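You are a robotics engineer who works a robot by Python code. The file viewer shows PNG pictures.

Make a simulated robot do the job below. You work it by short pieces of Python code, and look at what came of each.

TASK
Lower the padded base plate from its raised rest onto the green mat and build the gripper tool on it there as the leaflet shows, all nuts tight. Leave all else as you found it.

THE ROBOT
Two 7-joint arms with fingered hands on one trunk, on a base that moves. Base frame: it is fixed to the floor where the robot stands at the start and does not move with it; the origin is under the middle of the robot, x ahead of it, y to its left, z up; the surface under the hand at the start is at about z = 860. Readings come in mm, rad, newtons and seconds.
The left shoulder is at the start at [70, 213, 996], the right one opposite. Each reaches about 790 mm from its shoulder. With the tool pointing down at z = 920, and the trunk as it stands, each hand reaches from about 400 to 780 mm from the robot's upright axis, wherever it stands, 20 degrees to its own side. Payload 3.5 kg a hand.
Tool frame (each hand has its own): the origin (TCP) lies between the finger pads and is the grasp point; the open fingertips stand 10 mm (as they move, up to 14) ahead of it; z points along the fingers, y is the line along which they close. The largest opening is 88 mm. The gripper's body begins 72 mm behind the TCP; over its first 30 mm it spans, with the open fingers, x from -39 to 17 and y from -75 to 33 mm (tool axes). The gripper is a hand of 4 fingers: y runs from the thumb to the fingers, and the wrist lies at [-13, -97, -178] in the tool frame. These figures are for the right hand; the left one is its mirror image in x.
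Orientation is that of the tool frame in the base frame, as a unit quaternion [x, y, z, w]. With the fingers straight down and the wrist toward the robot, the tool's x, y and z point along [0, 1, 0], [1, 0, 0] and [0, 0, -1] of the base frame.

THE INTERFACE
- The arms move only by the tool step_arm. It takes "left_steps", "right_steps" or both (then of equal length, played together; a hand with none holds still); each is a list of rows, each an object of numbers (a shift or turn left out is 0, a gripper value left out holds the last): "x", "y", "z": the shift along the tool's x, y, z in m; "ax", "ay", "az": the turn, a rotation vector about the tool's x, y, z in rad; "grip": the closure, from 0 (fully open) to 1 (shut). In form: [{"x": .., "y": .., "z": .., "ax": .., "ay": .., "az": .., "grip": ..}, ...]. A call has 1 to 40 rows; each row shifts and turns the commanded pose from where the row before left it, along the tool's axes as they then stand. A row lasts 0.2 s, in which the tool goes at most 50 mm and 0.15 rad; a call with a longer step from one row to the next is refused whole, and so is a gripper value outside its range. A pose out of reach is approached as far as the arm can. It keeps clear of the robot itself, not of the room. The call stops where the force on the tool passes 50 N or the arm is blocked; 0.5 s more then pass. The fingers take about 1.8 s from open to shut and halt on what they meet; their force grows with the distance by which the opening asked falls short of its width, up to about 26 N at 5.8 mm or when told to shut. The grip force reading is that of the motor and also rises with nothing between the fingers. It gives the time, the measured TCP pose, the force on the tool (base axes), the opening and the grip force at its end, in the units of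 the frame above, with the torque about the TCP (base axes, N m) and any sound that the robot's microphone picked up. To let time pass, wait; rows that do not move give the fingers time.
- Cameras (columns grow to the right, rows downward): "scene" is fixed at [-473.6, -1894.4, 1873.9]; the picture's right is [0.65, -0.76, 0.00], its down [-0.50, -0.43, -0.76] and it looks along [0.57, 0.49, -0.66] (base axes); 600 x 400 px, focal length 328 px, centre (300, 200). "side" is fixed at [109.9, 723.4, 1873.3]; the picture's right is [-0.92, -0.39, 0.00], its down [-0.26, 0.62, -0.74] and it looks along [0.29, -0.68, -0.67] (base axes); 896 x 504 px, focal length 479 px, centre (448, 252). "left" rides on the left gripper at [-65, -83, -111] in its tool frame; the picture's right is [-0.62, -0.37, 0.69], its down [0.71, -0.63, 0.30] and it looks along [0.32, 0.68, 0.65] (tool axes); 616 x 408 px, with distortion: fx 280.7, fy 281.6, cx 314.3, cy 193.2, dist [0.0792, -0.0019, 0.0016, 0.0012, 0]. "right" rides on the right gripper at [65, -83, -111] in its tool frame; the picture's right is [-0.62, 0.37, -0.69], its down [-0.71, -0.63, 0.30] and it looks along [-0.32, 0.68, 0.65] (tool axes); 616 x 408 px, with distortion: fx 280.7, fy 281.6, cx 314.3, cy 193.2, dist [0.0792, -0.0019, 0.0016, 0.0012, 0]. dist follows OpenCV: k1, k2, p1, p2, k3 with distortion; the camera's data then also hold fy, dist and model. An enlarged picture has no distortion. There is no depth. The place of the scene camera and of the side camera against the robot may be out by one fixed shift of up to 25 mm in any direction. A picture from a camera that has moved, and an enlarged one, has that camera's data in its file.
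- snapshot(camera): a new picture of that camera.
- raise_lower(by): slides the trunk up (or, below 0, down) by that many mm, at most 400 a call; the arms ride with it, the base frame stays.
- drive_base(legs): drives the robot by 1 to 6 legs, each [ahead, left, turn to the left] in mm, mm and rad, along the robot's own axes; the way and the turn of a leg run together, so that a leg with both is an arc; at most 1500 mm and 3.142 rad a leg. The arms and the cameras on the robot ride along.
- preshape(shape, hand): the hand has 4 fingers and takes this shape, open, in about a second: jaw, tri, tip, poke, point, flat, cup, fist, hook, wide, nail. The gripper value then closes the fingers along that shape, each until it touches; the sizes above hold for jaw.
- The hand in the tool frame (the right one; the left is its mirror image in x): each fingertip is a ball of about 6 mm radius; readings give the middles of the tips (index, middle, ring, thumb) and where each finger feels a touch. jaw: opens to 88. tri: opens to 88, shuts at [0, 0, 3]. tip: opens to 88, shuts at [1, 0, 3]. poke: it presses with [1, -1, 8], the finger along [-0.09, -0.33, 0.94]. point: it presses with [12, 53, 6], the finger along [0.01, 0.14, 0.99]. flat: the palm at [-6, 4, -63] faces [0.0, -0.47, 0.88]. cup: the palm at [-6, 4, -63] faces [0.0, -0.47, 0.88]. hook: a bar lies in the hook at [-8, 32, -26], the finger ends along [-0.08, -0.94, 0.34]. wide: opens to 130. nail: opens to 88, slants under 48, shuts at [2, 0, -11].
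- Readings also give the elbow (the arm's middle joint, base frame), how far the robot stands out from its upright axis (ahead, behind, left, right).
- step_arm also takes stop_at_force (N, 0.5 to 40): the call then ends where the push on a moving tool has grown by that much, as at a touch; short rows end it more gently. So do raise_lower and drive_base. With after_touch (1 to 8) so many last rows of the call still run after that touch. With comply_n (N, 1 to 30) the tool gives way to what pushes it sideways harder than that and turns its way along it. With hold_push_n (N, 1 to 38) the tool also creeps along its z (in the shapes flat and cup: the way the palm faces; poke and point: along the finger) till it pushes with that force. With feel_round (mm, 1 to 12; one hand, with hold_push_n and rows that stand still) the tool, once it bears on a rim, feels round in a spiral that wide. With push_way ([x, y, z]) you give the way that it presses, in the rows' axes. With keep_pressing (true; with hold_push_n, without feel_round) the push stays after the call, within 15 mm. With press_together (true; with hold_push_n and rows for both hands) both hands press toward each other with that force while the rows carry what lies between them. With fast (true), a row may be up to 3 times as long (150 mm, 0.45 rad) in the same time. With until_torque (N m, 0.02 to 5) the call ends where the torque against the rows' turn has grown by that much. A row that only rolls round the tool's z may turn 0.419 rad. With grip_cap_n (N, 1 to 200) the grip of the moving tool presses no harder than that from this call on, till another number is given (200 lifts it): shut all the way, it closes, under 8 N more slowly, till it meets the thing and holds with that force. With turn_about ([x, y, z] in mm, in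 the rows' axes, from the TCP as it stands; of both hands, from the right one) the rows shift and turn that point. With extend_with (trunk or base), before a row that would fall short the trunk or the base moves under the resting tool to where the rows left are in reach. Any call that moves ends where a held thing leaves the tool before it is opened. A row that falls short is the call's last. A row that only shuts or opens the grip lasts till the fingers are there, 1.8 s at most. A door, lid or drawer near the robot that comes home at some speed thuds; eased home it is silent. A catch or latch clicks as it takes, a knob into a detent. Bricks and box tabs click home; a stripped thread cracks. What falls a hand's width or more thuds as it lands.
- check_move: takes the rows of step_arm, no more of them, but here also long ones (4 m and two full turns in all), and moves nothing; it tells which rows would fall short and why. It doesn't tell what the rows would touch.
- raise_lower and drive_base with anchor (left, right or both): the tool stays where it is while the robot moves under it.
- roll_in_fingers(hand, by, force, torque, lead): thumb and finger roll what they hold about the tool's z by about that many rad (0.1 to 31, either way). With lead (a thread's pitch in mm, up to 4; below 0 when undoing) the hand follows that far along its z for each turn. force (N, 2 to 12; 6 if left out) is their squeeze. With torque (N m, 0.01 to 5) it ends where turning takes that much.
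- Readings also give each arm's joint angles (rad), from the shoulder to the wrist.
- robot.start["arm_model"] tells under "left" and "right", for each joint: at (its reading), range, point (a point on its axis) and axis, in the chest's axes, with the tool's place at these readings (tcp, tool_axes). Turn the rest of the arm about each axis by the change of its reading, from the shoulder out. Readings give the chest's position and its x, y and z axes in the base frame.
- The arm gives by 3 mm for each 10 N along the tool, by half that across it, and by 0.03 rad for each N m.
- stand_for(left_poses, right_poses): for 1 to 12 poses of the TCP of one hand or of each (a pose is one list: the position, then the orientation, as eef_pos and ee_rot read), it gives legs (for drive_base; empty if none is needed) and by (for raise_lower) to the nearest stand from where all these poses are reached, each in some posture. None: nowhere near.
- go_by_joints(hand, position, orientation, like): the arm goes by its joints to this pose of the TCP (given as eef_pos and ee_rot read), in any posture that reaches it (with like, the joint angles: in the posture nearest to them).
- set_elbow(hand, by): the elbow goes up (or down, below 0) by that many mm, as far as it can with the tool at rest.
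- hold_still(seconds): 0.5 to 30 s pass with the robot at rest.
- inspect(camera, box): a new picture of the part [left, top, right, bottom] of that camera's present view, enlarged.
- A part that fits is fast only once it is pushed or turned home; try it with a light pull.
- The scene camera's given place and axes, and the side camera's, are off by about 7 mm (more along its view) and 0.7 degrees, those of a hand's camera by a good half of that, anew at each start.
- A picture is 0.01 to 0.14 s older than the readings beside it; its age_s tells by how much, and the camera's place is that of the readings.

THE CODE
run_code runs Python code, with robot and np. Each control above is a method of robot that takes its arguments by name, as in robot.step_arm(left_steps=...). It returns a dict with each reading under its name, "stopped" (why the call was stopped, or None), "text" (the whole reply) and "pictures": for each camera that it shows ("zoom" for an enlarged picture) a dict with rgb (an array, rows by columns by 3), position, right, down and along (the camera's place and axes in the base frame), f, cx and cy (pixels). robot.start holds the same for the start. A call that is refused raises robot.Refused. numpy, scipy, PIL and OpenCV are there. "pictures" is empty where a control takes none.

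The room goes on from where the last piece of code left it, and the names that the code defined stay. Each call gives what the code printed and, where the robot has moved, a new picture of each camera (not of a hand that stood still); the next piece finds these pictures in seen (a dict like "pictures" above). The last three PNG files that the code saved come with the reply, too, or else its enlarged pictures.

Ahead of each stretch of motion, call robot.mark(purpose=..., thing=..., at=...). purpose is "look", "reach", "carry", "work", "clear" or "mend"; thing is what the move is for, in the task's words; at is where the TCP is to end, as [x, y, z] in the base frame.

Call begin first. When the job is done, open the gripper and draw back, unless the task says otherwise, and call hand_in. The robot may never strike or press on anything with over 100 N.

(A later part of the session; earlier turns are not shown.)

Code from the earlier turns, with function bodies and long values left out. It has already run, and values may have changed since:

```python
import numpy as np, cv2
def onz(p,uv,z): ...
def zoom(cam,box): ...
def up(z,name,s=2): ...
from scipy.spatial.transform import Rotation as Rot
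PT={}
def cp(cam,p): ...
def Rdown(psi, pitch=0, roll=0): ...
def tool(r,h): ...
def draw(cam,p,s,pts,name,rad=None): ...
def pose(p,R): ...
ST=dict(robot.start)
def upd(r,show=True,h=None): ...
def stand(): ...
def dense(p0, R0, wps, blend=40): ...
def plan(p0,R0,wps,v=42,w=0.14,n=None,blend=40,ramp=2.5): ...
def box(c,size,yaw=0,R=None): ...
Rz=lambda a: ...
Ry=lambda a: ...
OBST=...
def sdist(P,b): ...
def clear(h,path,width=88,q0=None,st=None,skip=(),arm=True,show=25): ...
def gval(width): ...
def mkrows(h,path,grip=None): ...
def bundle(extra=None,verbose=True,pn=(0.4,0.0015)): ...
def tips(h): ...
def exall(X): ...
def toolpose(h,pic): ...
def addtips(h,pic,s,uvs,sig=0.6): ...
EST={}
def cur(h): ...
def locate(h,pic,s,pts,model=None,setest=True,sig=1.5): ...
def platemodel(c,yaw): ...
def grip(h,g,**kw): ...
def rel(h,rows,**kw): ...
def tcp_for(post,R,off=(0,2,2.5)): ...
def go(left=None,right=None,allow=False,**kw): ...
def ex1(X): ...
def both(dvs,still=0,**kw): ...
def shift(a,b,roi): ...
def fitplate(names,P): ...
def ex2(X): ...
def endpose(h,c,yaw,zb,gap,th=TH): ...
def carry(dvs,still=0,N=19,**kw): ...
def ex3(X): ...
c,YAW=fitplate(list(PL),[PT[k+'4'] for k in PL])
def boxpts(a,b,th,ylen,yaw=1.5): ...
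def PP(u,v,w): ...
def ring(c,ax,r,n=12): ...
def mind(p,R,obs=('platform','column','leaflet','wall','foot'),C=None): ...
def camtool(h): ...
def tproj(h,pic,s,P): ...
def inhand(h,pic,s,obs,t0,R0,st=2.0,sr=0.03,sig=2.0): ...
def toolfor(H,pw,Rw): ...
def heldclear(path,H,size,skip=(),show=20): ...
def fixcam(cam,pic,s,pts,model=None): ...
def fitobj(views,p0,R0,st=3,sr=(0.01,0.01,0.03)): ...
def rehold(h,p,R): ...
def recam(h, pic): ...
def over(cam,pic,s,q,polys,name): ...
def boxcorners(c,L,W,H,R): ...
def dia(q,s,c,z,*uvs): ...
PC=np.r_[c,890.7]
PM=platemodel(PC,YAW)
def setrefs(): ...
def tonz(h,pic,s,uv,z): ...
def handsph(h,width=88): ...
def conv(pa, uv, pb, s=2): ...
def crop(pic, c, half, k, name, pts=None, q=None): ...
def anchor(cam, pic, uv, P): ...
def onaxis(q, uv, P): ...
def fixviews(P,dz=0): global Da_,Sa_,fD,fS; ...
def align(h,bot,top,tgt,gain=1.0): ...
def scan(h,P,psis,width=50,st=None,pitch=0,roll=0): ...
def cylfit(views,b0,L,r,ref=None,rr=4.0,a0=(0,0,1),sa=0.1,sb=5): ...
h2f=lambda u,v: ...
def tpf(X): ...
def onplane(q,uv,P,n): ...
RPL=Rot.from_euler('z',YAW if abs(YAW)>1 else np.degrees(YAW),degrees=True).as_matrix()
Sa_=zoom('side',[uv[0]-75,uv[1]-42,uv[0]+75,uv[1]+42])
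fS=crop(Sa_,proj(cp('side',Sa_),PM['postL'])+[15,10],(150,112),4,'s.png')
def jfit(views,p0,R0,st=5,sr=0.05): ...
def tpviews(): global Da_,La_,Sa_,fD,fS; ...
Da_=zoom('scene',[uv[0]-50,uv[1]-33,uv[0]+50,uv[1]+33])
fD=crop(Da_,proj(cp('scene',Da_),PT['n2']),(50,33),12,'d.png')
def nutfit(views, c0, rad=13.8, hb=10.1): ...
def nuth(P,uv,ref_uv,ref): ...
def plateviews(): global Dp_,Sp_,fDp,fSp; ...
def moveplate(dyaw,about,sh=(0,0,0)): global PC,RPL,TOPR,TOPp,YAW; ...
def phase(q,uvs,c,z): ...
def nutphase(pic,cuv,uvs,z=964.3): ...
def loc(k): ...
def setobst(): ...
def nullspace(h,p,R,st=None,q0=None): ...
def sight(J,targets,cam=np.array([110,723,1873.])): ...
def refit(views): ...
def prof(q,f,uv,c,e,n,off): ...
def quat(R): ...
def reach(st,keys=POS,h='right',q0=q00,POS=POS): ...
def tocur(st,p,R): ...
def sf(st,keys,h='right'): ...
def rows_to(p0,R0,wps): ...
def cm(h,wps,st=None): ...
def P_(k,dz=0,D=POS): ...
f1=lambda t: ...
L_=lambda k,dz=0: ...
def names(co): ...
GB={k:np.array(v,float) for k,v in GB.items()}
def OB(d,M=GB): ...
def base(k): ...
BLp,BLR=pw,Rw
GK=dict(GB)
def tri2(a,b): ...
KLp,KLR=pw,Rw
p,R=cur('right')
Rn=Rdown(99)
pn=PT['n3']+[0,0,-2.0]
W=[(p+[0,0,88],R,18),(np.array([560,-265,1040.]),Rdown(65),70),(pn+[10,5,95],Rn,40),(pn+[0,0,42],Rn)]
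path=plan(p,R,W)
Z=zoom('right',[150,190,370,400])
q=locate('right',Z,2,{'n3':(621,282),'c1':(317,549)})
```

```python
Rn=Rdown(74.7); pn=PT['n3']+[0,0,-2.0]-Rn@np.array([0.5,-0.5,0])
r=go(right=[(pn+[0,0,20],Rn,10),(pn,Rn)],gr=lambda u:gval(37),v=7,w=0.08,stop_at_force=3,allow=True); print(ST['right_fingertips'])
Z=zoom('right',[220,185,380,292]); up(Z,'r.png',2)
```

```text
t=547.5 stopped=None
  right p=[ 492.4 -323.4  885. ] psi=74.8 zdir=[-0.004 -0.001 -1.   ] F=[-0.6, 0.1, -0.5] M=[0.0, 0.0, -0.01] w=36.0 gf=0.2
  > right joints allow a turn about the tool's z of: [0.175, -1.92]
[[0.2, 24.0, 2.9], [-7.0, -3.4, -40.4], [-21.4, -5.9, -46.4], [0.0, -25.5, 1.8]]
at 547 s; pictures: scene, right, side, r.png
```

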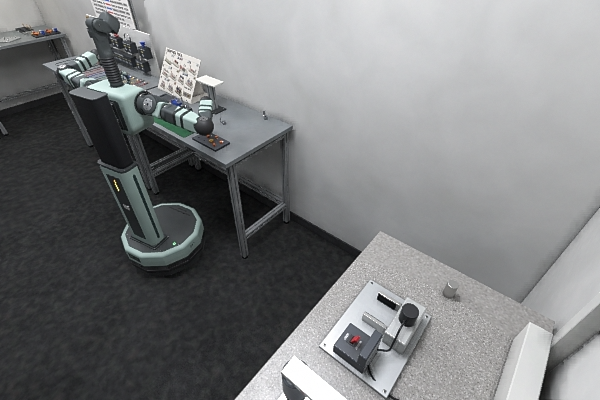

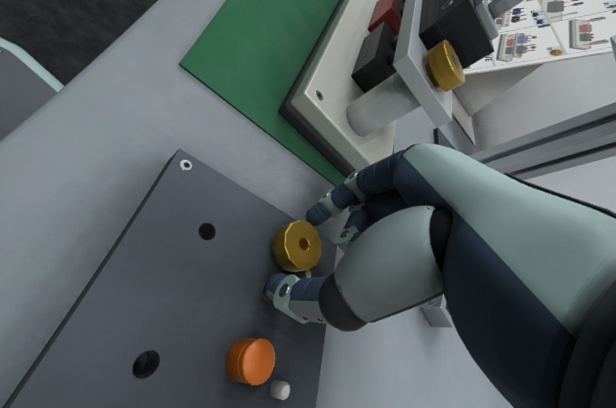

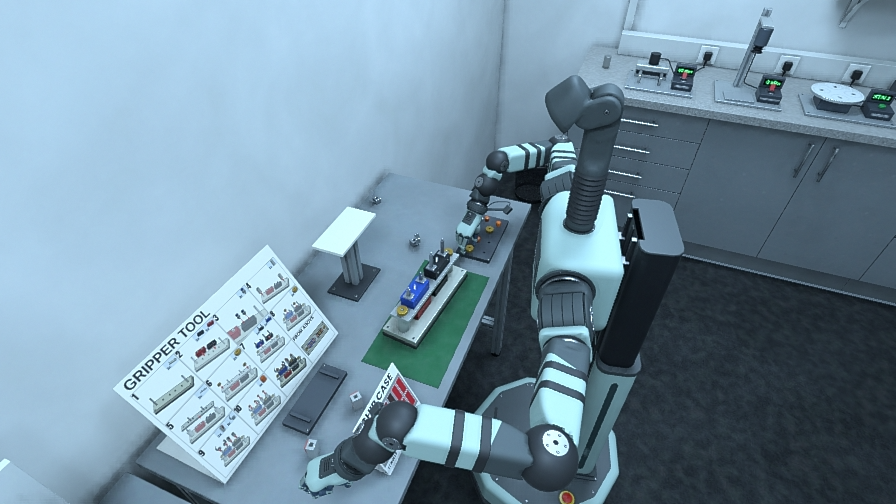

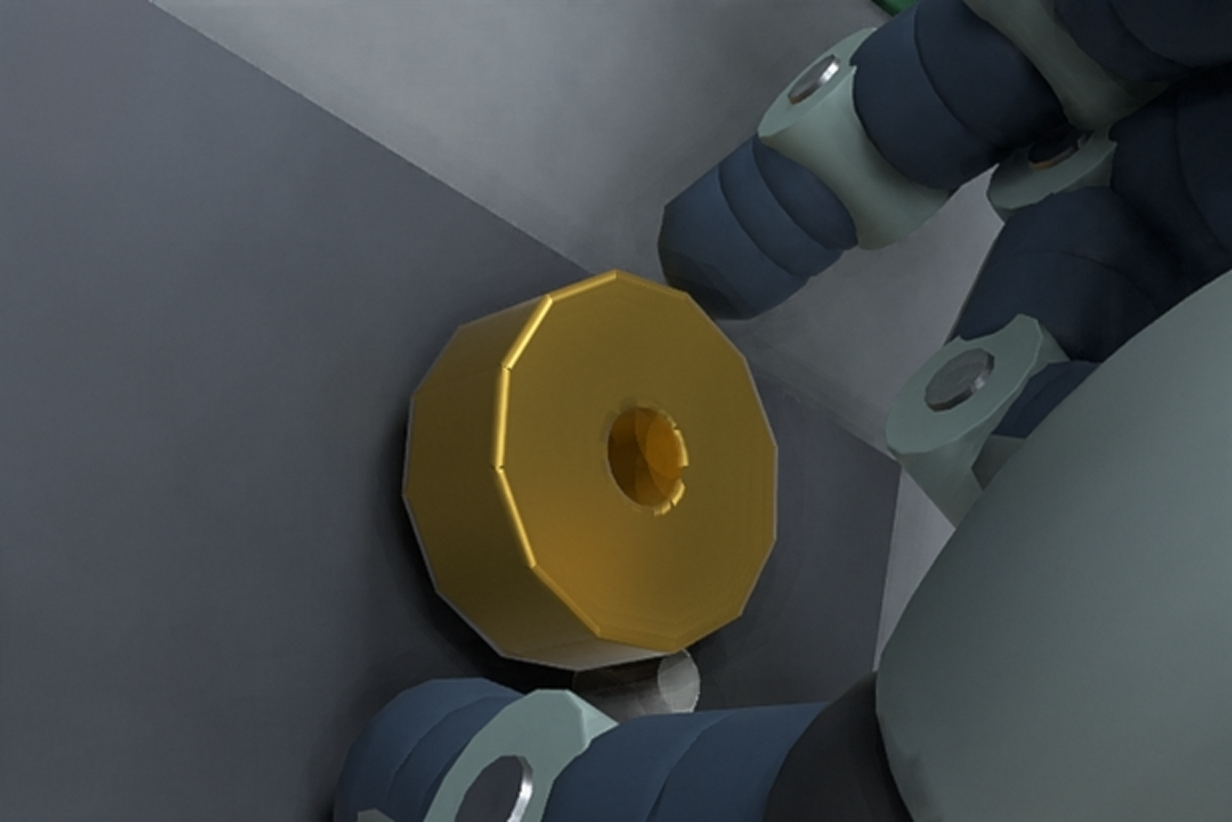

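```python
def nutin(pic,cuv,tv,bv,z0=-2.0,rad=13.0,hb=10.0,h='right'):
    c=tonz(h,pic,2,cuv,z0); A=[np.arctan2(*(tonz(h,pic,2,uv,z0+dz)-c)[1::-1]) for L,dz in((tv,0),(bv,hb)) for uv in L]
    ph=np.angle(np.mean(np.exp(12j*np.array(A))))/12; ob=[((0,0,0),cuv)]
    for a,(uv,dz) in zip(A,[(u,0) for u in tv]+[(u,hb) for u in bv]):
        k=np.round((a-ph)/(np.pi/6))*np.pi/6; ob.append(((rad*np.cos(k),rad*np.sin(k),dz),uv))
    t,R=inhand(h,pic,2,ob,c,Rot.from_euler('z',ph).as_matrix(),st=1.5,sr=0.05)
    print('phase in hand',round(np.degrees(np.arctan2(R[1,0],R[0,0]))%30,1),'axis',R[:,2].round(3)); return t,R
t,Rh=nutin(Z,(645,457),[(616,269),(548,297),(504,367),(499,467),(533,567),(597,635),(675,651),(740,613),(775,537),(777,445),(744,359),(686,293)],[(459,326),(412,396),(403,496),(436,594),(501,656),(579,670)])
```

```text
inhand t [ 1.1 -0.2 -1.6] rot [-0.   0.1 -0.1] res px [ 0. -1. -0.  1.  0. -2. -0. -1. -2.  1. -1.  1.  2.  1.  1.  0. -0.  1.
  0.  2. -1.  1.  0. -1.  0.  1. -2.  1. -0.  1.  0. -1.  1. -3.  1. -1.
 -1. -1.]
phase in hand 15.8 axis [0.001 0.001 1.   ]
at 547 s; pictures: none, as the robot has not moved
```

```python
r=rel('right',[dict(x=0.0009,y=0.0004,z=0.0003,grip=gval(30))])
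r=grip('right',gval(15),grip_cap_n=8)
robot.mark(purpose='carry',thing='small nut',at=PP(-0.1,57.75,101).round(1).tolist())
p,R=cur('right')
r=go(right=[(p+[0,0,24],R)],v=8)
Z=zoom('right',[220,185,380,292]); up(Z,'r.png',2)
```

```text
t=548.1 stopped=None
  right p=[ 491.8 -323.9  885.5] psi=74.7 zdir=[-0.004 -0.001 -1.   ] F=[0.1, 0.3, 0.0] M=[-0.02, 0.0, 0.01] w=30.8 gf=0.1
  > right joints allow a turn about the tool's z of: [0.175, -1.92]
t=549.4 stopped=None
  right p=[ 491.8 -324.   885.3] psi=74.8 zdir=[-0.004 -0.001 -1.   ] F=[0.5, -0.2, -0.5] M=[0.0, 0.01, 0.01] w=20.7 gf=7.8
  > left_mean force: [-0.05, -0.05, 0.21]
  > right_mean force: [-0.07, -0.21, 0.17]
  > right_touch: [[1.5, 11.3, 3.1], -, -, [0.0, -13.1, 2.1]]
  > right joints allow a turn about the tool's z of: [0.175, -1.92]
  tips [[1.2, 14.4, 3.2], [-6.7, -3.5, -44.8], [-20.8, -5.4, -51.5], [0.2, -17.8, 1.4]]
t=550.8 stopped=None
  right p=[ 492.4 -323.9  909.3] psi=74.8 zdir=[-0.004 -0.001 -1.   ] F=[-0.2, 0.1, -0.8] M=[-0.02, 0.01, 0.0] w=20.6 gf=7.9
  > right_touch: [[0.7, 11.1, 3.5], -, -, [-0.4, -13.0, 2.2]]
  > right joints allow a turn about the tool's z of: [0.175, -1.92]
at 551 s; pictures: scene, right, side, r.png
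```

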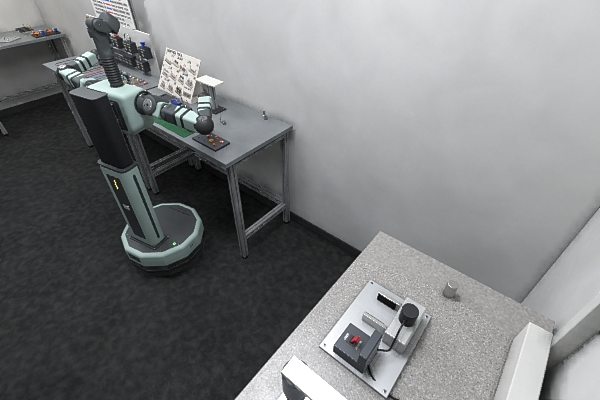

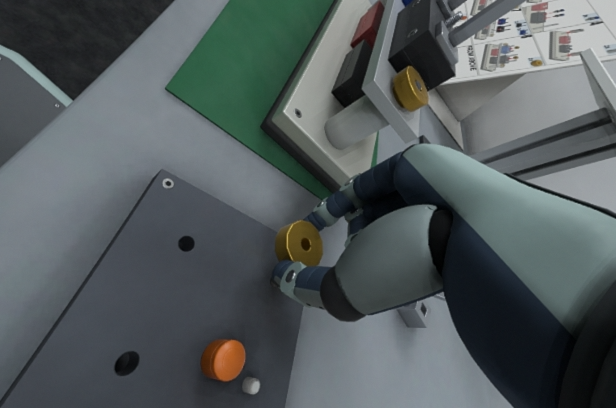

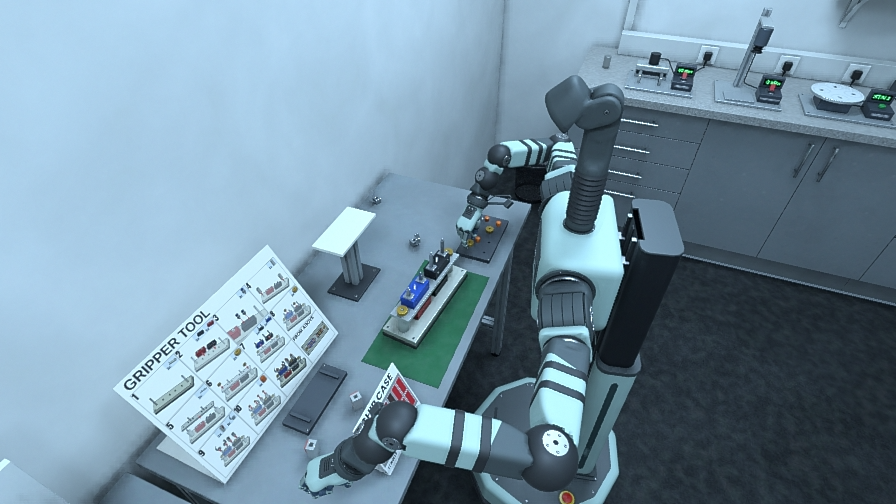

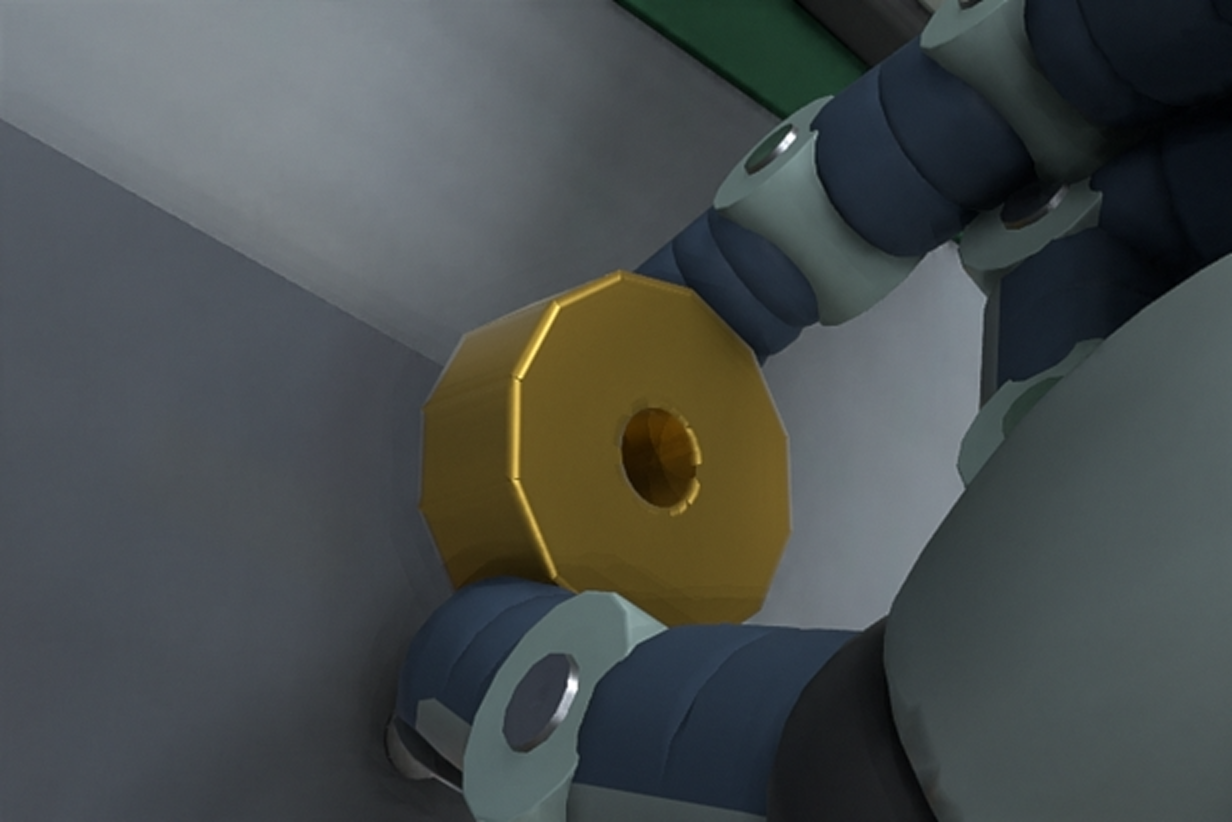

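```python
t,Rh=nutin(Z,(659,457),[(621,270),(555,302),(514,377),(514,480),(553,578),(759,609),(791,531),(788,435),(753,351),(693,289)],[(465,333),(422,406),(418,506)])
Rt=Rdown(YAW+36); top=PP(-0.1,57.75,102.35+4.5+13.5); pt=top-Rt@t
OBST.pop('n3',None)
p,R=cur('right')
W=[(p+[22,18,70],R,40),(np.array([575,-240,1040.]),Rdown(60),70),(np.array([580,-90,1060.]),Rdown(38),60),(pt+[4,0,40],Rt,25),(pt,Rt)]
path=plan(p,R,W,v=34,w=0.11); print(len(path)); clear('right',path,26)
r=go(right=W,v=34,w=0.11)
Z=zoom('right',[190,170,400,310]); up(Z,'r.png',2)
fixviews(PP(0,58,108))
```

```text
inhand t [ 0.6 -0.  -2.4] rot [-0.2 -0.1  0. ] res px [-0. -0.  1.  0.  1. -1.  1. -0. -1. -0. -1.  1. -0. -0. -0. -1. -0.  2.
 -0. -1. -0.  0. -0.  0.  0.  1.  1.  0.]
phase in hand 12.7 axis [-0.001  0.004  1.   ]
15
right ikerr 0.2 {'studL': (14, 'tip', 14), 'blueG': (19, 'tip', 14), 'BtipL': (13, 'finger', 14), 'BtipR': (12, 'tip', 13)}
t=554.9 stopped=None
  right p=[ 530.2  -27.1 1007.1] psi=31.4 zdir=[-0.004 -0.003 -1.   ] F=[-0.5, 0.3, -0.8] M=[-0.03, -0.04, 0.03] w=20.6 gf=8.3
  > right_touch: [[1.4, 11.2, 2.6], -, -, [-0.2, -13.1, 2.1]]
  > right joints allow a turn about the tool's z of: [0.698, -3.142]
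at 555 s; pictures: scene, right, side, r.png, s.png, d.png
```

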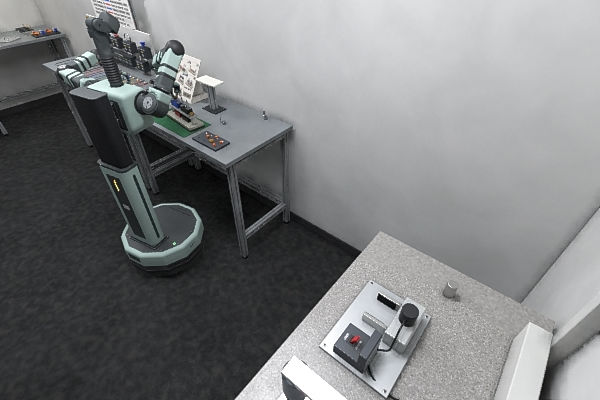

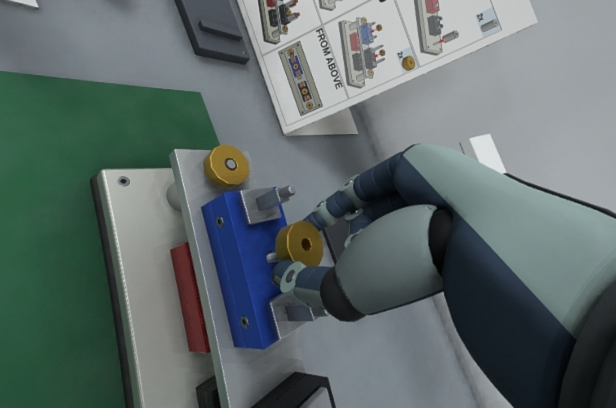

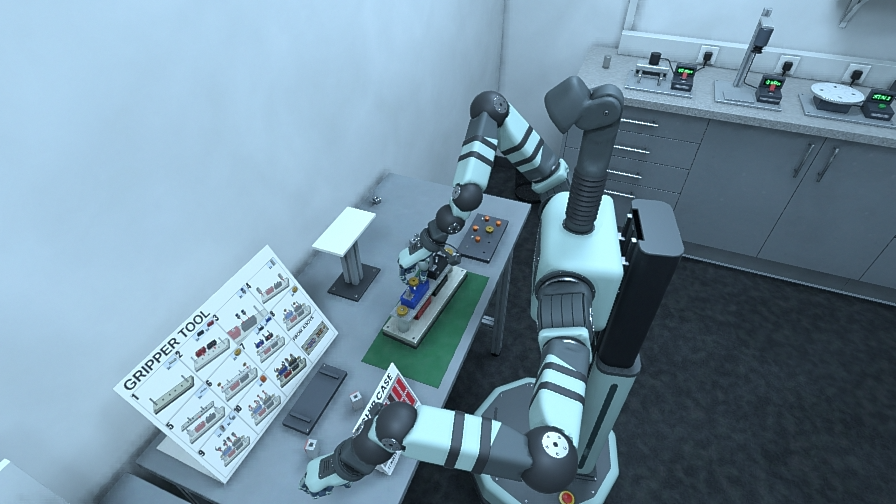

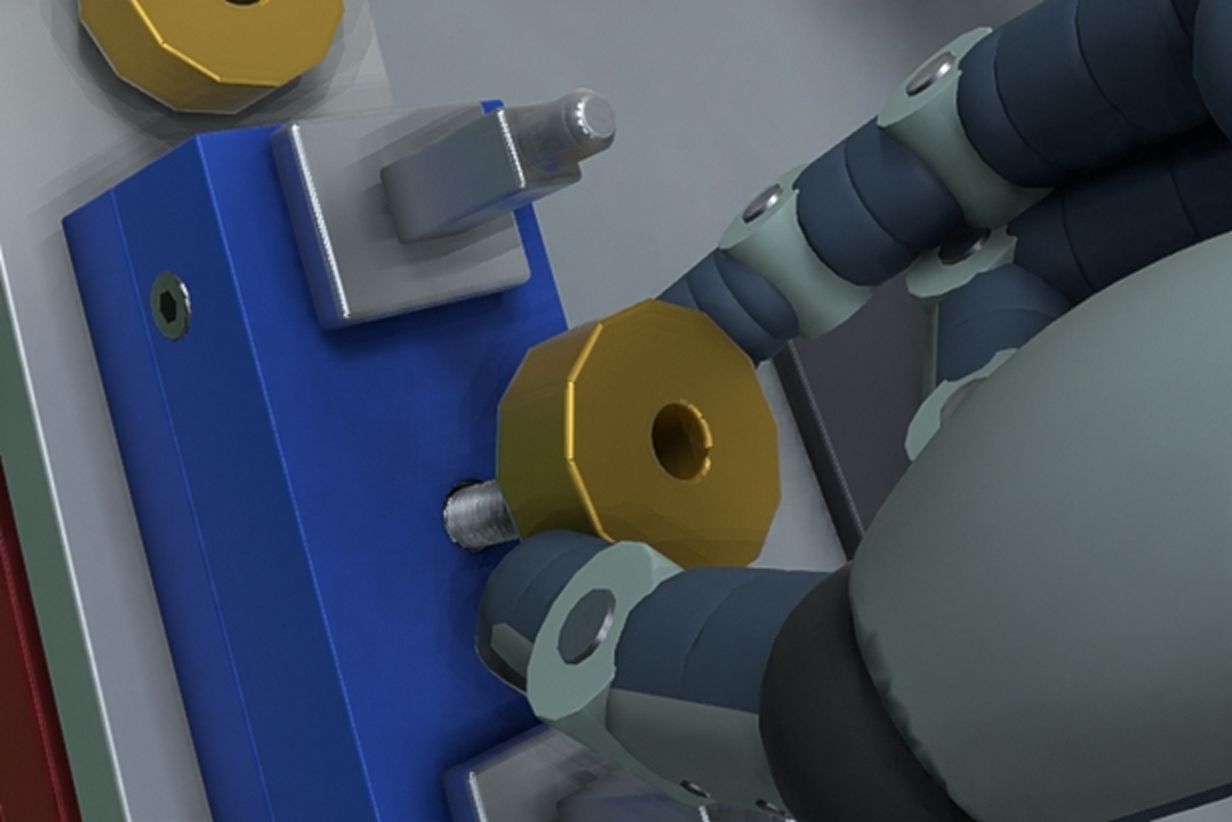

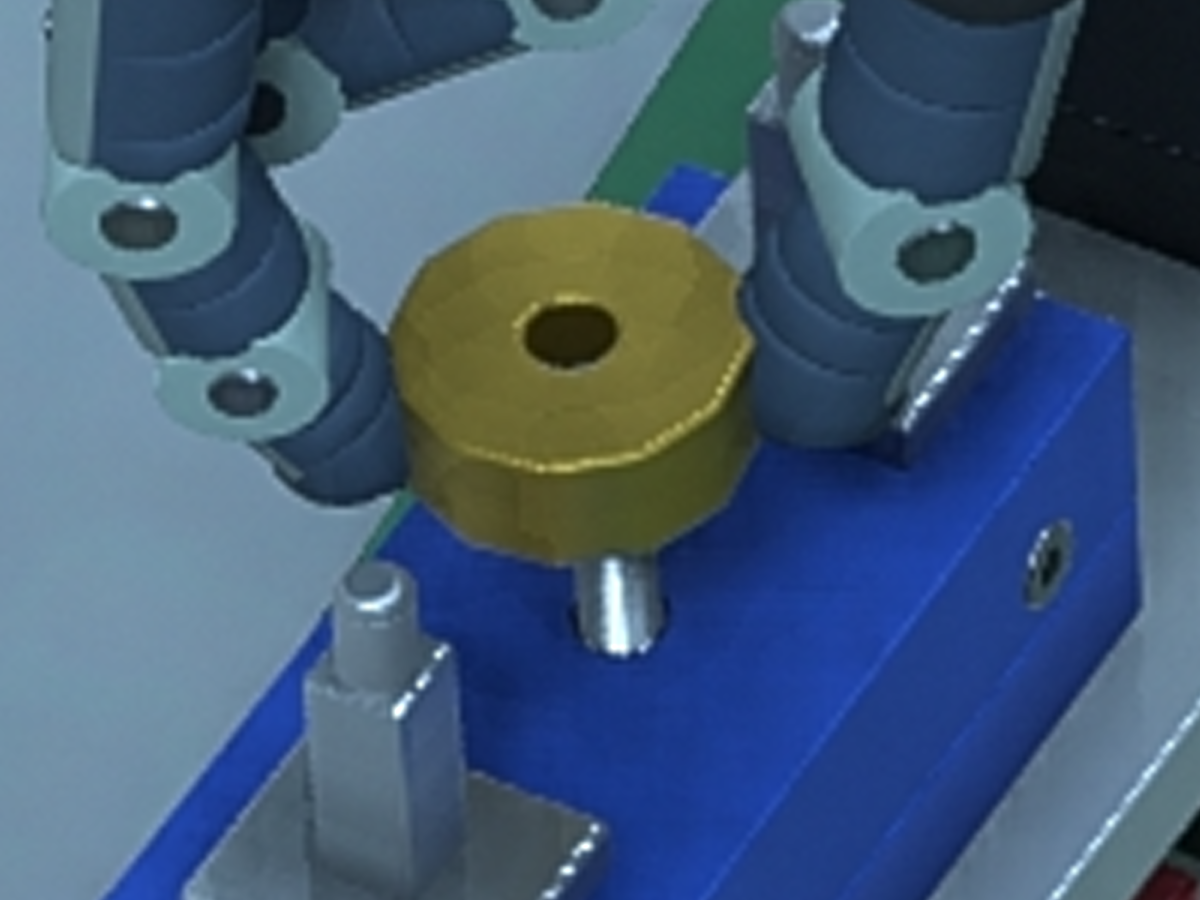

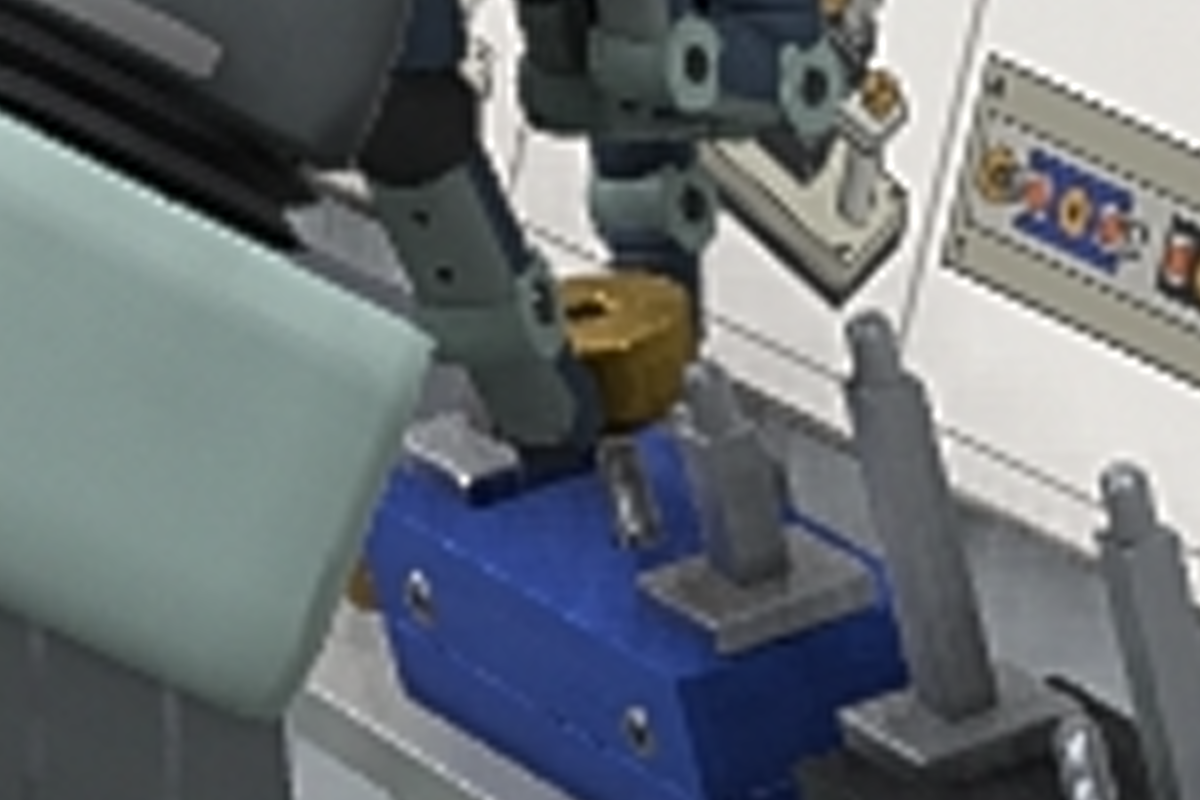

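```python
BW=lambda k:BLp+BLR@GB[k]; KW=lambda k:KLp+KLR@GK[k]
sbL=PP(-0.1,57.75,89.5); sbR=PP(-0.1,-58.25,89.45)
views=[(cp('side',Sa_),fS,(572,335),[(390,343),(411,406),(466,453),(548,470),(633,462),(700,423)],[(470,545),(553,566)],[(sbL,(622,623)),('BtipL',(375,581)),(BW('tNR'),(1130,328)),(BW('bNR'),(1141,605))],0.25,1.5,0.001),
(cp('right',Z),h2f,(682,440),[(652,299),(601,324),(570,381),(570,460),(601,536),(759,562),(780,502),(777,429),(750,365),(704,316)],[(529,350),(499,407),(497,484)],[(sbL,(470,516)),('BtipL',(596,118)),(BW('tNL'),(198,135)),(BW('bNL'),(63,219)),(BW('scrL'),(171,305))],0.2,3,0.004),
(cp('scene',Da_),fD,(585,311),[],[],[('BtipR',(705,372)),('KtipL',(868,322)),(sbL,(640,538)),(BW('tNR'),(680,680))],0.35,1.5,0.001)]
pw,Rw=nutfit(views,top+[2,0,0],rad=13.0,hb=10.0)
print('bottom',(RPL.T@(pw-13.5*Rw[:,2]-PC)).round(2))
```

```text
view 0 [-0.1  0.3 -0.2 -0.7 -0.9 -0.3 -0.7  0.  -0.2  0.4  0.5 -0.1  1.2 -0.7
 -0.   0.4  0.3  0.4  0.1  0.  -0.2  0.6 -0.  -0.1  0.1 -0.1] shift [-0.4  1.3  0.8] [-0.01  0.01  0.02]
   view 1 [-0.1  0.3 -0.1  0.1  0.  -0.1  0.1 -0.1  0.  -0.1  0.  -0.1 -0.1 -0.1
  0.1 -0.   0.1  0.1  0.  -0.2  0.   0.   0.   0.1 -0.1 -0.  -0.1 -0.1
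  0.  -0.1  0.2 -0.2 -0.  -0.  -0.1 -0.1  0.1  0.5] shift [0.  1.2 0.1] [-0.29  0.02  0.09]
   view 2 [ 0.4  0.3  0.1 -0.5  0.   0.2 -0.2  0.2 -0.3 -0.2] shift [ 0.   0.  -0.1] [-0.    0.01 -0.  ]
obj in plate frame [  1.57  59.34 119.29] rot vs R0 (world axes) deg [-1.8   1.66 -1.35] sd [0.17 0.14 0.22] [0.53 0.48 0.36]
phase -11.8 axis [0.029 0.031 0.999]
bottom [  1.21  58.89 105.8 ]
at 555 s; pictures: none, as the robot has not moved
```

```python
v0=views[0]; views[0]=(v0[0],v0[1],v0[2],[],[])+v0[5:]
pw,Rw=nutfit(views,top+[2,0,0],rad=13.0,hb=10.0)
print('bottom',(RPL.T@(pw-13.5*Rw[:,2]-PC)).round(2))
```

```text
view 0 [ 0.1 -0.1  0.1 -0.  -0.2  0.6 -0.  -0.2  0.1 -0.2] shift [-0.   0.7 -0.2] [-0.02  0.01  0.02]
   view 1 [-0.1  0.3 -0.1  0.1  0.  -0.1  0.1 -0.   0.  -0.   0.  -0.  -0.1 -0.1
  0.1 -0.1  0.1  0.1  0.  -0.2  0.  -0.   0.   0.  -0.1 -0.  -0.1 -0.1
 -0.1 -0.1  0.1 -0.2 -0.  -0.  -0.  -0.1  0.1  0.5] shift [-0.2  0.9  0.5] [-0.24  0.01  0.18]
   view 2 [ 0.3  0.1  0.1 -0.4  0.1  0.3 -0.2  0.2 -0.3 -0.2] shift [ 0.  -0.  -0.1] [ 0.    0.01 -0.  ]
obj in plate frame [  1.35  59.22 119.69] rot vs R0 (world axes) deg [-1.43  1.63 -0.91] sd [0.23 0.15 0.27] [0.59 0.61 0.4 ]
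phase -11.4 axis [0.029 0.025 0.999]
bottom [  1.    58.86 106.2 ]
at 555 s; pictures: none, as the robot has not moved
```

```python
t,Rh=nutin(Z,(682,440),[(652,299),(601,324),(570,381),(570,460),(601,536),(759,562),(780,502),(777,429),(750,365),(704,316)],[(529,350),(499,407),(497,484)])
q=locate('right',Z,2,{'sb':(470,516),'BtipL':(596,118),'a':(198,135),'b':(63,219),'c':(171,305)},model={**PM,'sb':sbL,'a':BW('tNL'),'b':BW('bNL'),'c':BW('scrL')})
p,R=cur('right'); print((RPL.T@(p+R@t-PC)).round(2),(-R@Rh[:,2]).round(3))
```

```text
inhand t [ 0.3 -0.4 -2.9] rot [ 1.6 -0.3  1.1] res px [-1.  4. -1.  2.  0. -1.  1. -0.  0. -0.  0. -0. -1. -1.  1. -1.  1.  0.
  0. -2.  1.  0.  1.  1. -1. -0. -1. -1.]
phase in hand 13.2 axis [-0.005 -0.028  1.   ]
right shift [-0.3  0.7  0.6] [-0.15  0.01  0.12] res 3.2 tool [ 529.7  -24.8 1007.1] reading [530.2, -27.1, 1007.1]
[  1.68  59.09 119.29] [0.024 0.023 0.999]
at 555 s; pictures: none, as the robot has not moved
```

```python
ax=np.array([0.026,0.024,1]); ax/=np.linalg.norm(ax); topn=PP(1.5,59.15,119.5); botn=topn-13.5*ax
pt,Rt=align('right',botn,topn,PP(-0.1,57.75,104.0))
p,R=cur('right')
rows=rows_to(p,R,[((p+pt)/2,Rt),(pt,Rt),(pt,Rt)]+[(pt-[0,0,d],Rt) for d in (1,2,3.2,4.5,6,7.5,9,10.5,12,13.5)])
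r=rel('right',rows,stop_at_force=2.5)
Z=zoom('right',[190,170,400,310]); up(Z,'r.png',2)
fixviews(PP(0,58,108))
```

```text
t=557.7 stopped=stopped in row 11 (right hand): the force on the tool changed by as much as was asked; the commanded pose now lies on the row's line, as far along as the tool got
  right p=[529.5 -28.5 995.9] psi=31.4 zdir=[ 0.024  0.019 -1.   ] F=[0.9, 0.0, -1.6] M=[-0.02, -0.01, 0.01] w=18.6 gf=8.1
  > right_touch: [[1.1, 12.0, 2.3], -, -, [-0.2, -11.8, 3.1]]
  > right joints allow a turn about the tool's z of: [0.698, -2.967]
  > stopped in row 11 (right hand): the force on the tool changed by as much as was asked; the commanded pose now lies on the row's line, as far along as the tool got
at 558 s; pictures: scene, right, side, r.png, s.png, d.png
```

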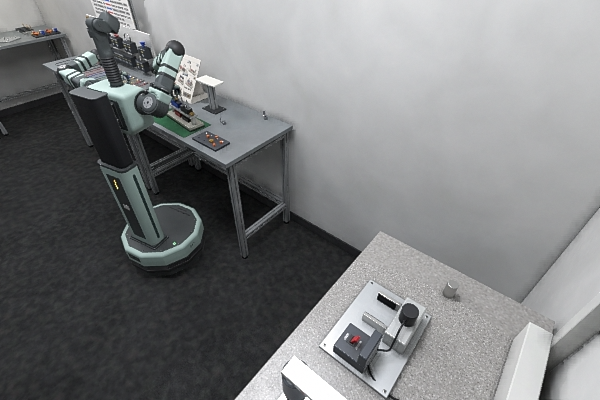

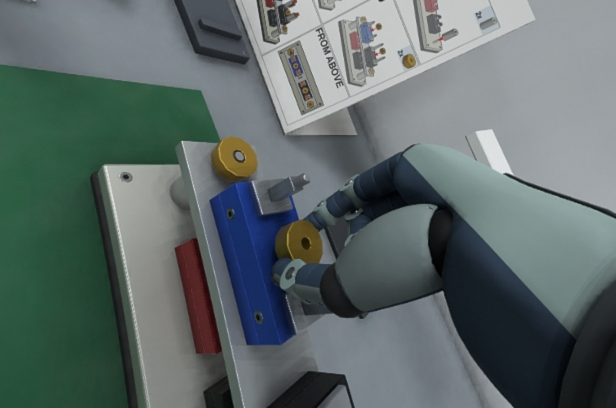

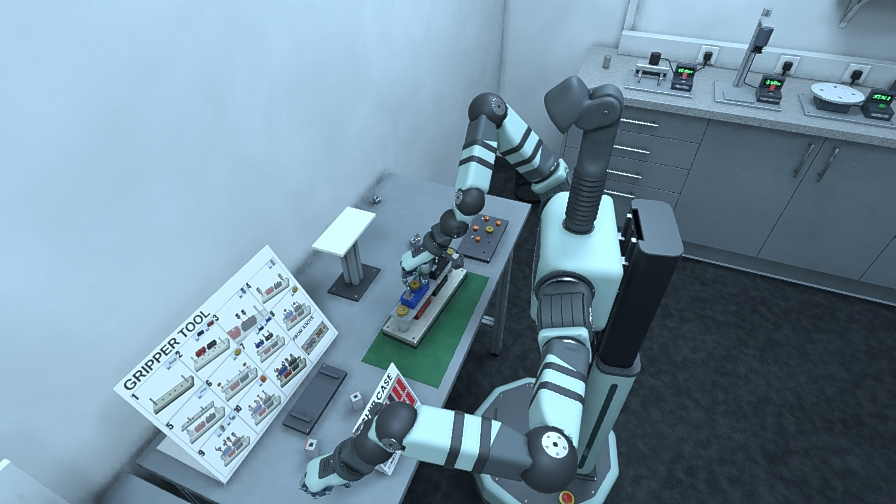

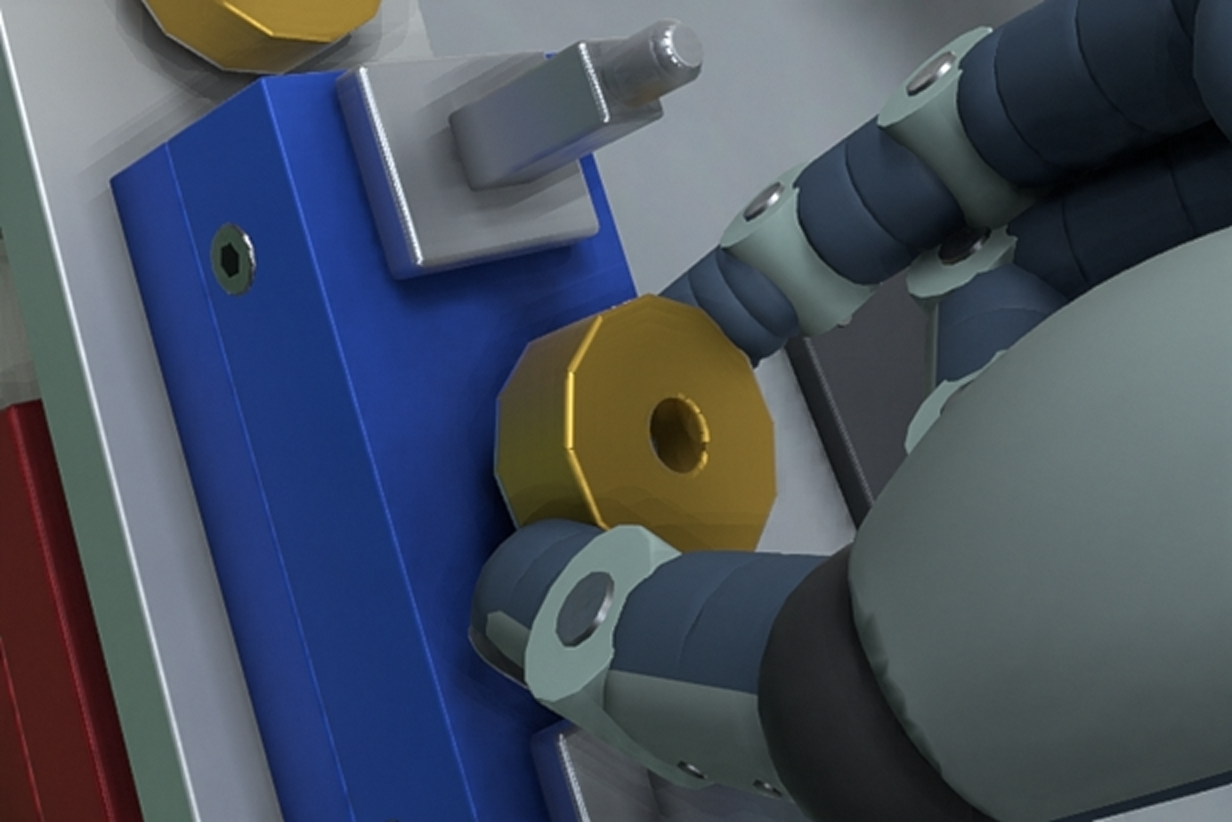

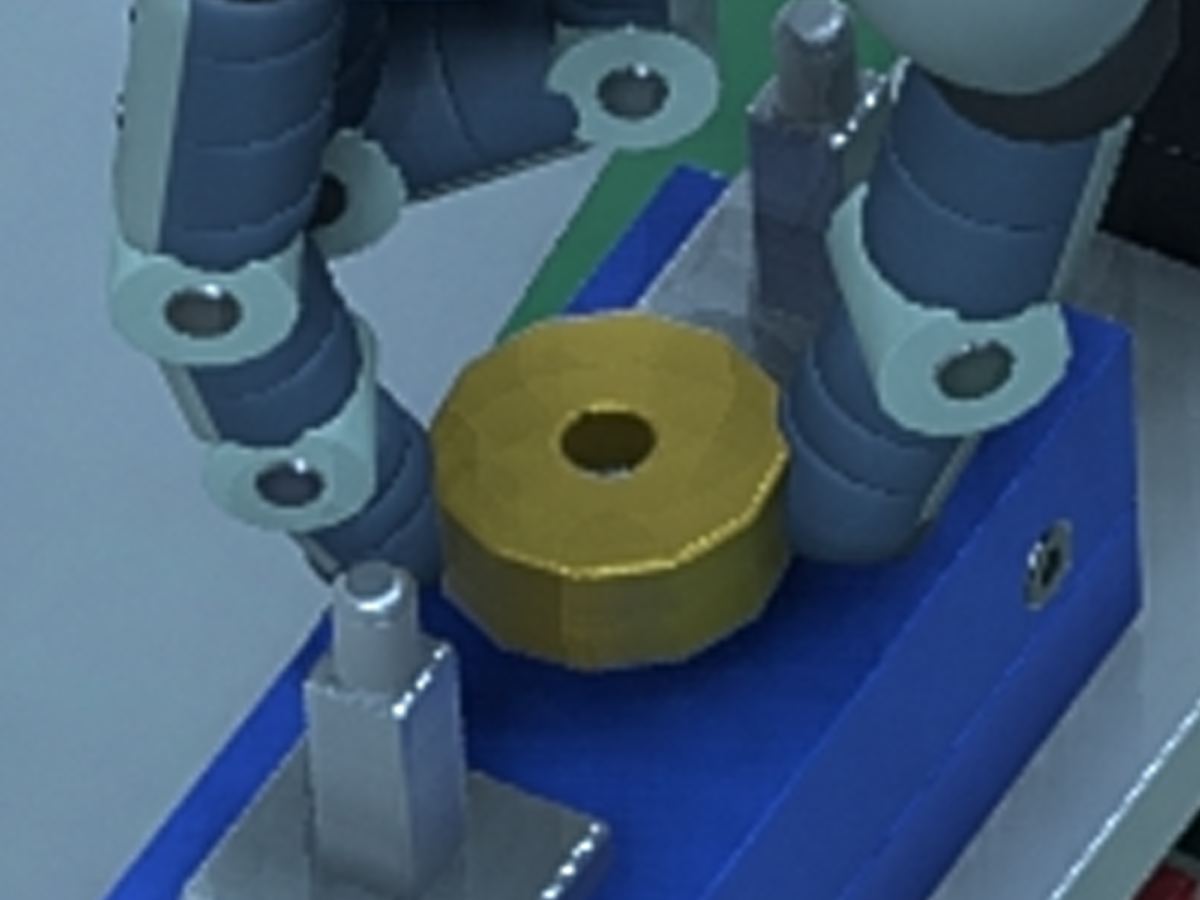

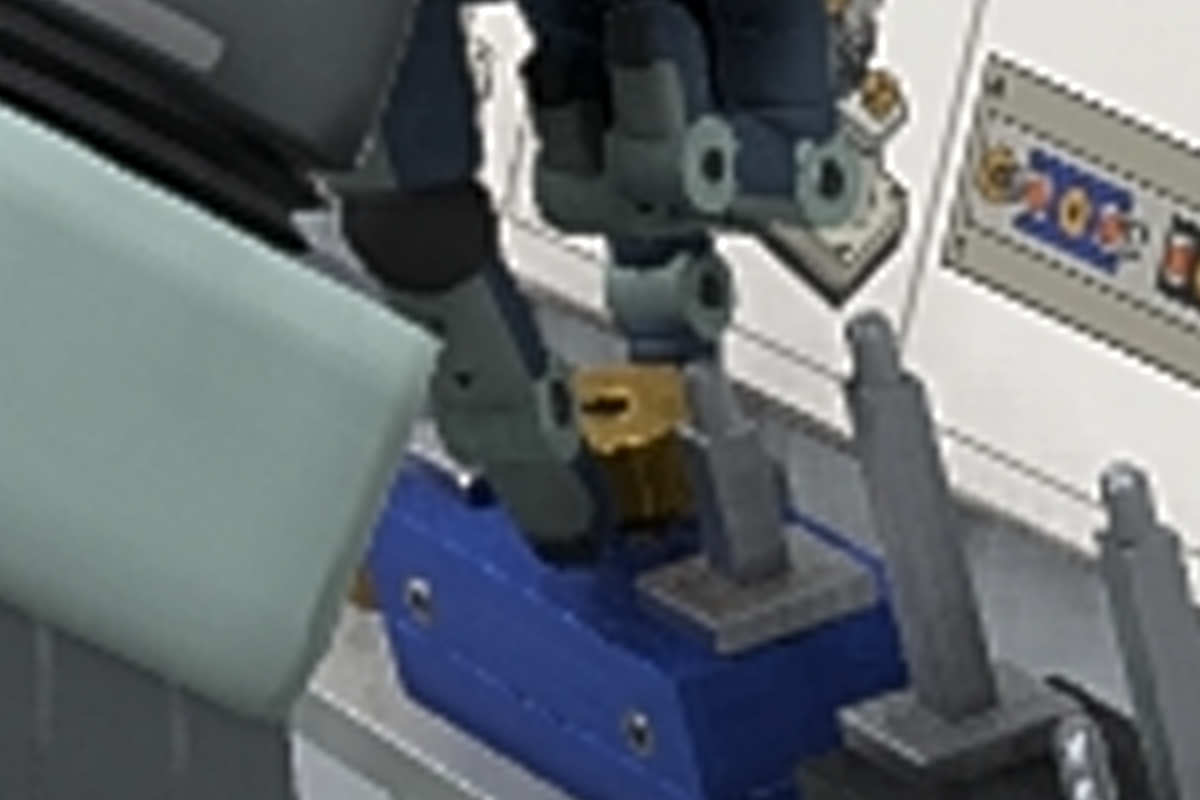

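```python
q=anchor('side',Sa_,fS(375,581),PM['BtipL']); X=onaxis(q,fS(608,441),sbL); print('nut top w',X[2]-PC[2])
t,Rh=nutin(Z,(679,434),[(650,294),(600,316),(569,371),(570,449),(601,525),(776,495),(774,423),(749,359),(703,311)],[(528,344),(498,396),(495,472)])
robot.mark(purpose='work',thing='small nut on the blue block',at=PP(-0.1,57.75,100.5).round(1).tolist())
r=upd(robot.roll_in_fingers(hand='right',by=31,force=10,torque=0.07,lead=1.0),True,'right'); EST.pop('right',None); print(ST['right_fingertips'])
Z=zoom('right',[190,170,400,310]); up(Z,'r.png',2)
fixviews(PP(0,58,108))
```

```text
nut top w 107.3599999999999
inhand t [ 0.4  0.6 -2.1] rot [2.  0.  0.9] res px [-1.  2. -0.  0.  1. -1.  2.  0. -1. -0. -2. -0.  1. -1.  0.  1. -2. -1.
 -0. -0.  1. -1. -0.  2.  0.  0.]
phase in hand 13.8 axis [ 0.001 -0.035  0.999]
t=617.0 stopped=None
  right p=[528.  -28.3 992.7] psi=31.3 zdir=[ 0.025  0.02  -0.999] F=[-0.1, -0.3, -0.7] M=[-0.01, 0.01, 0.02] w=28.9 gf=0.2
  > fingers rolled: 19.513
  > strokes: 30
[[0.9, 20.0, 2.7], [-7.0, -1.9, -43.2], [-21.0, -3.8, -49.7], [1.9, -20.8, 2.6]]
at 617 s; pictures: scene, right, side, r.png, s.png, d.png
```

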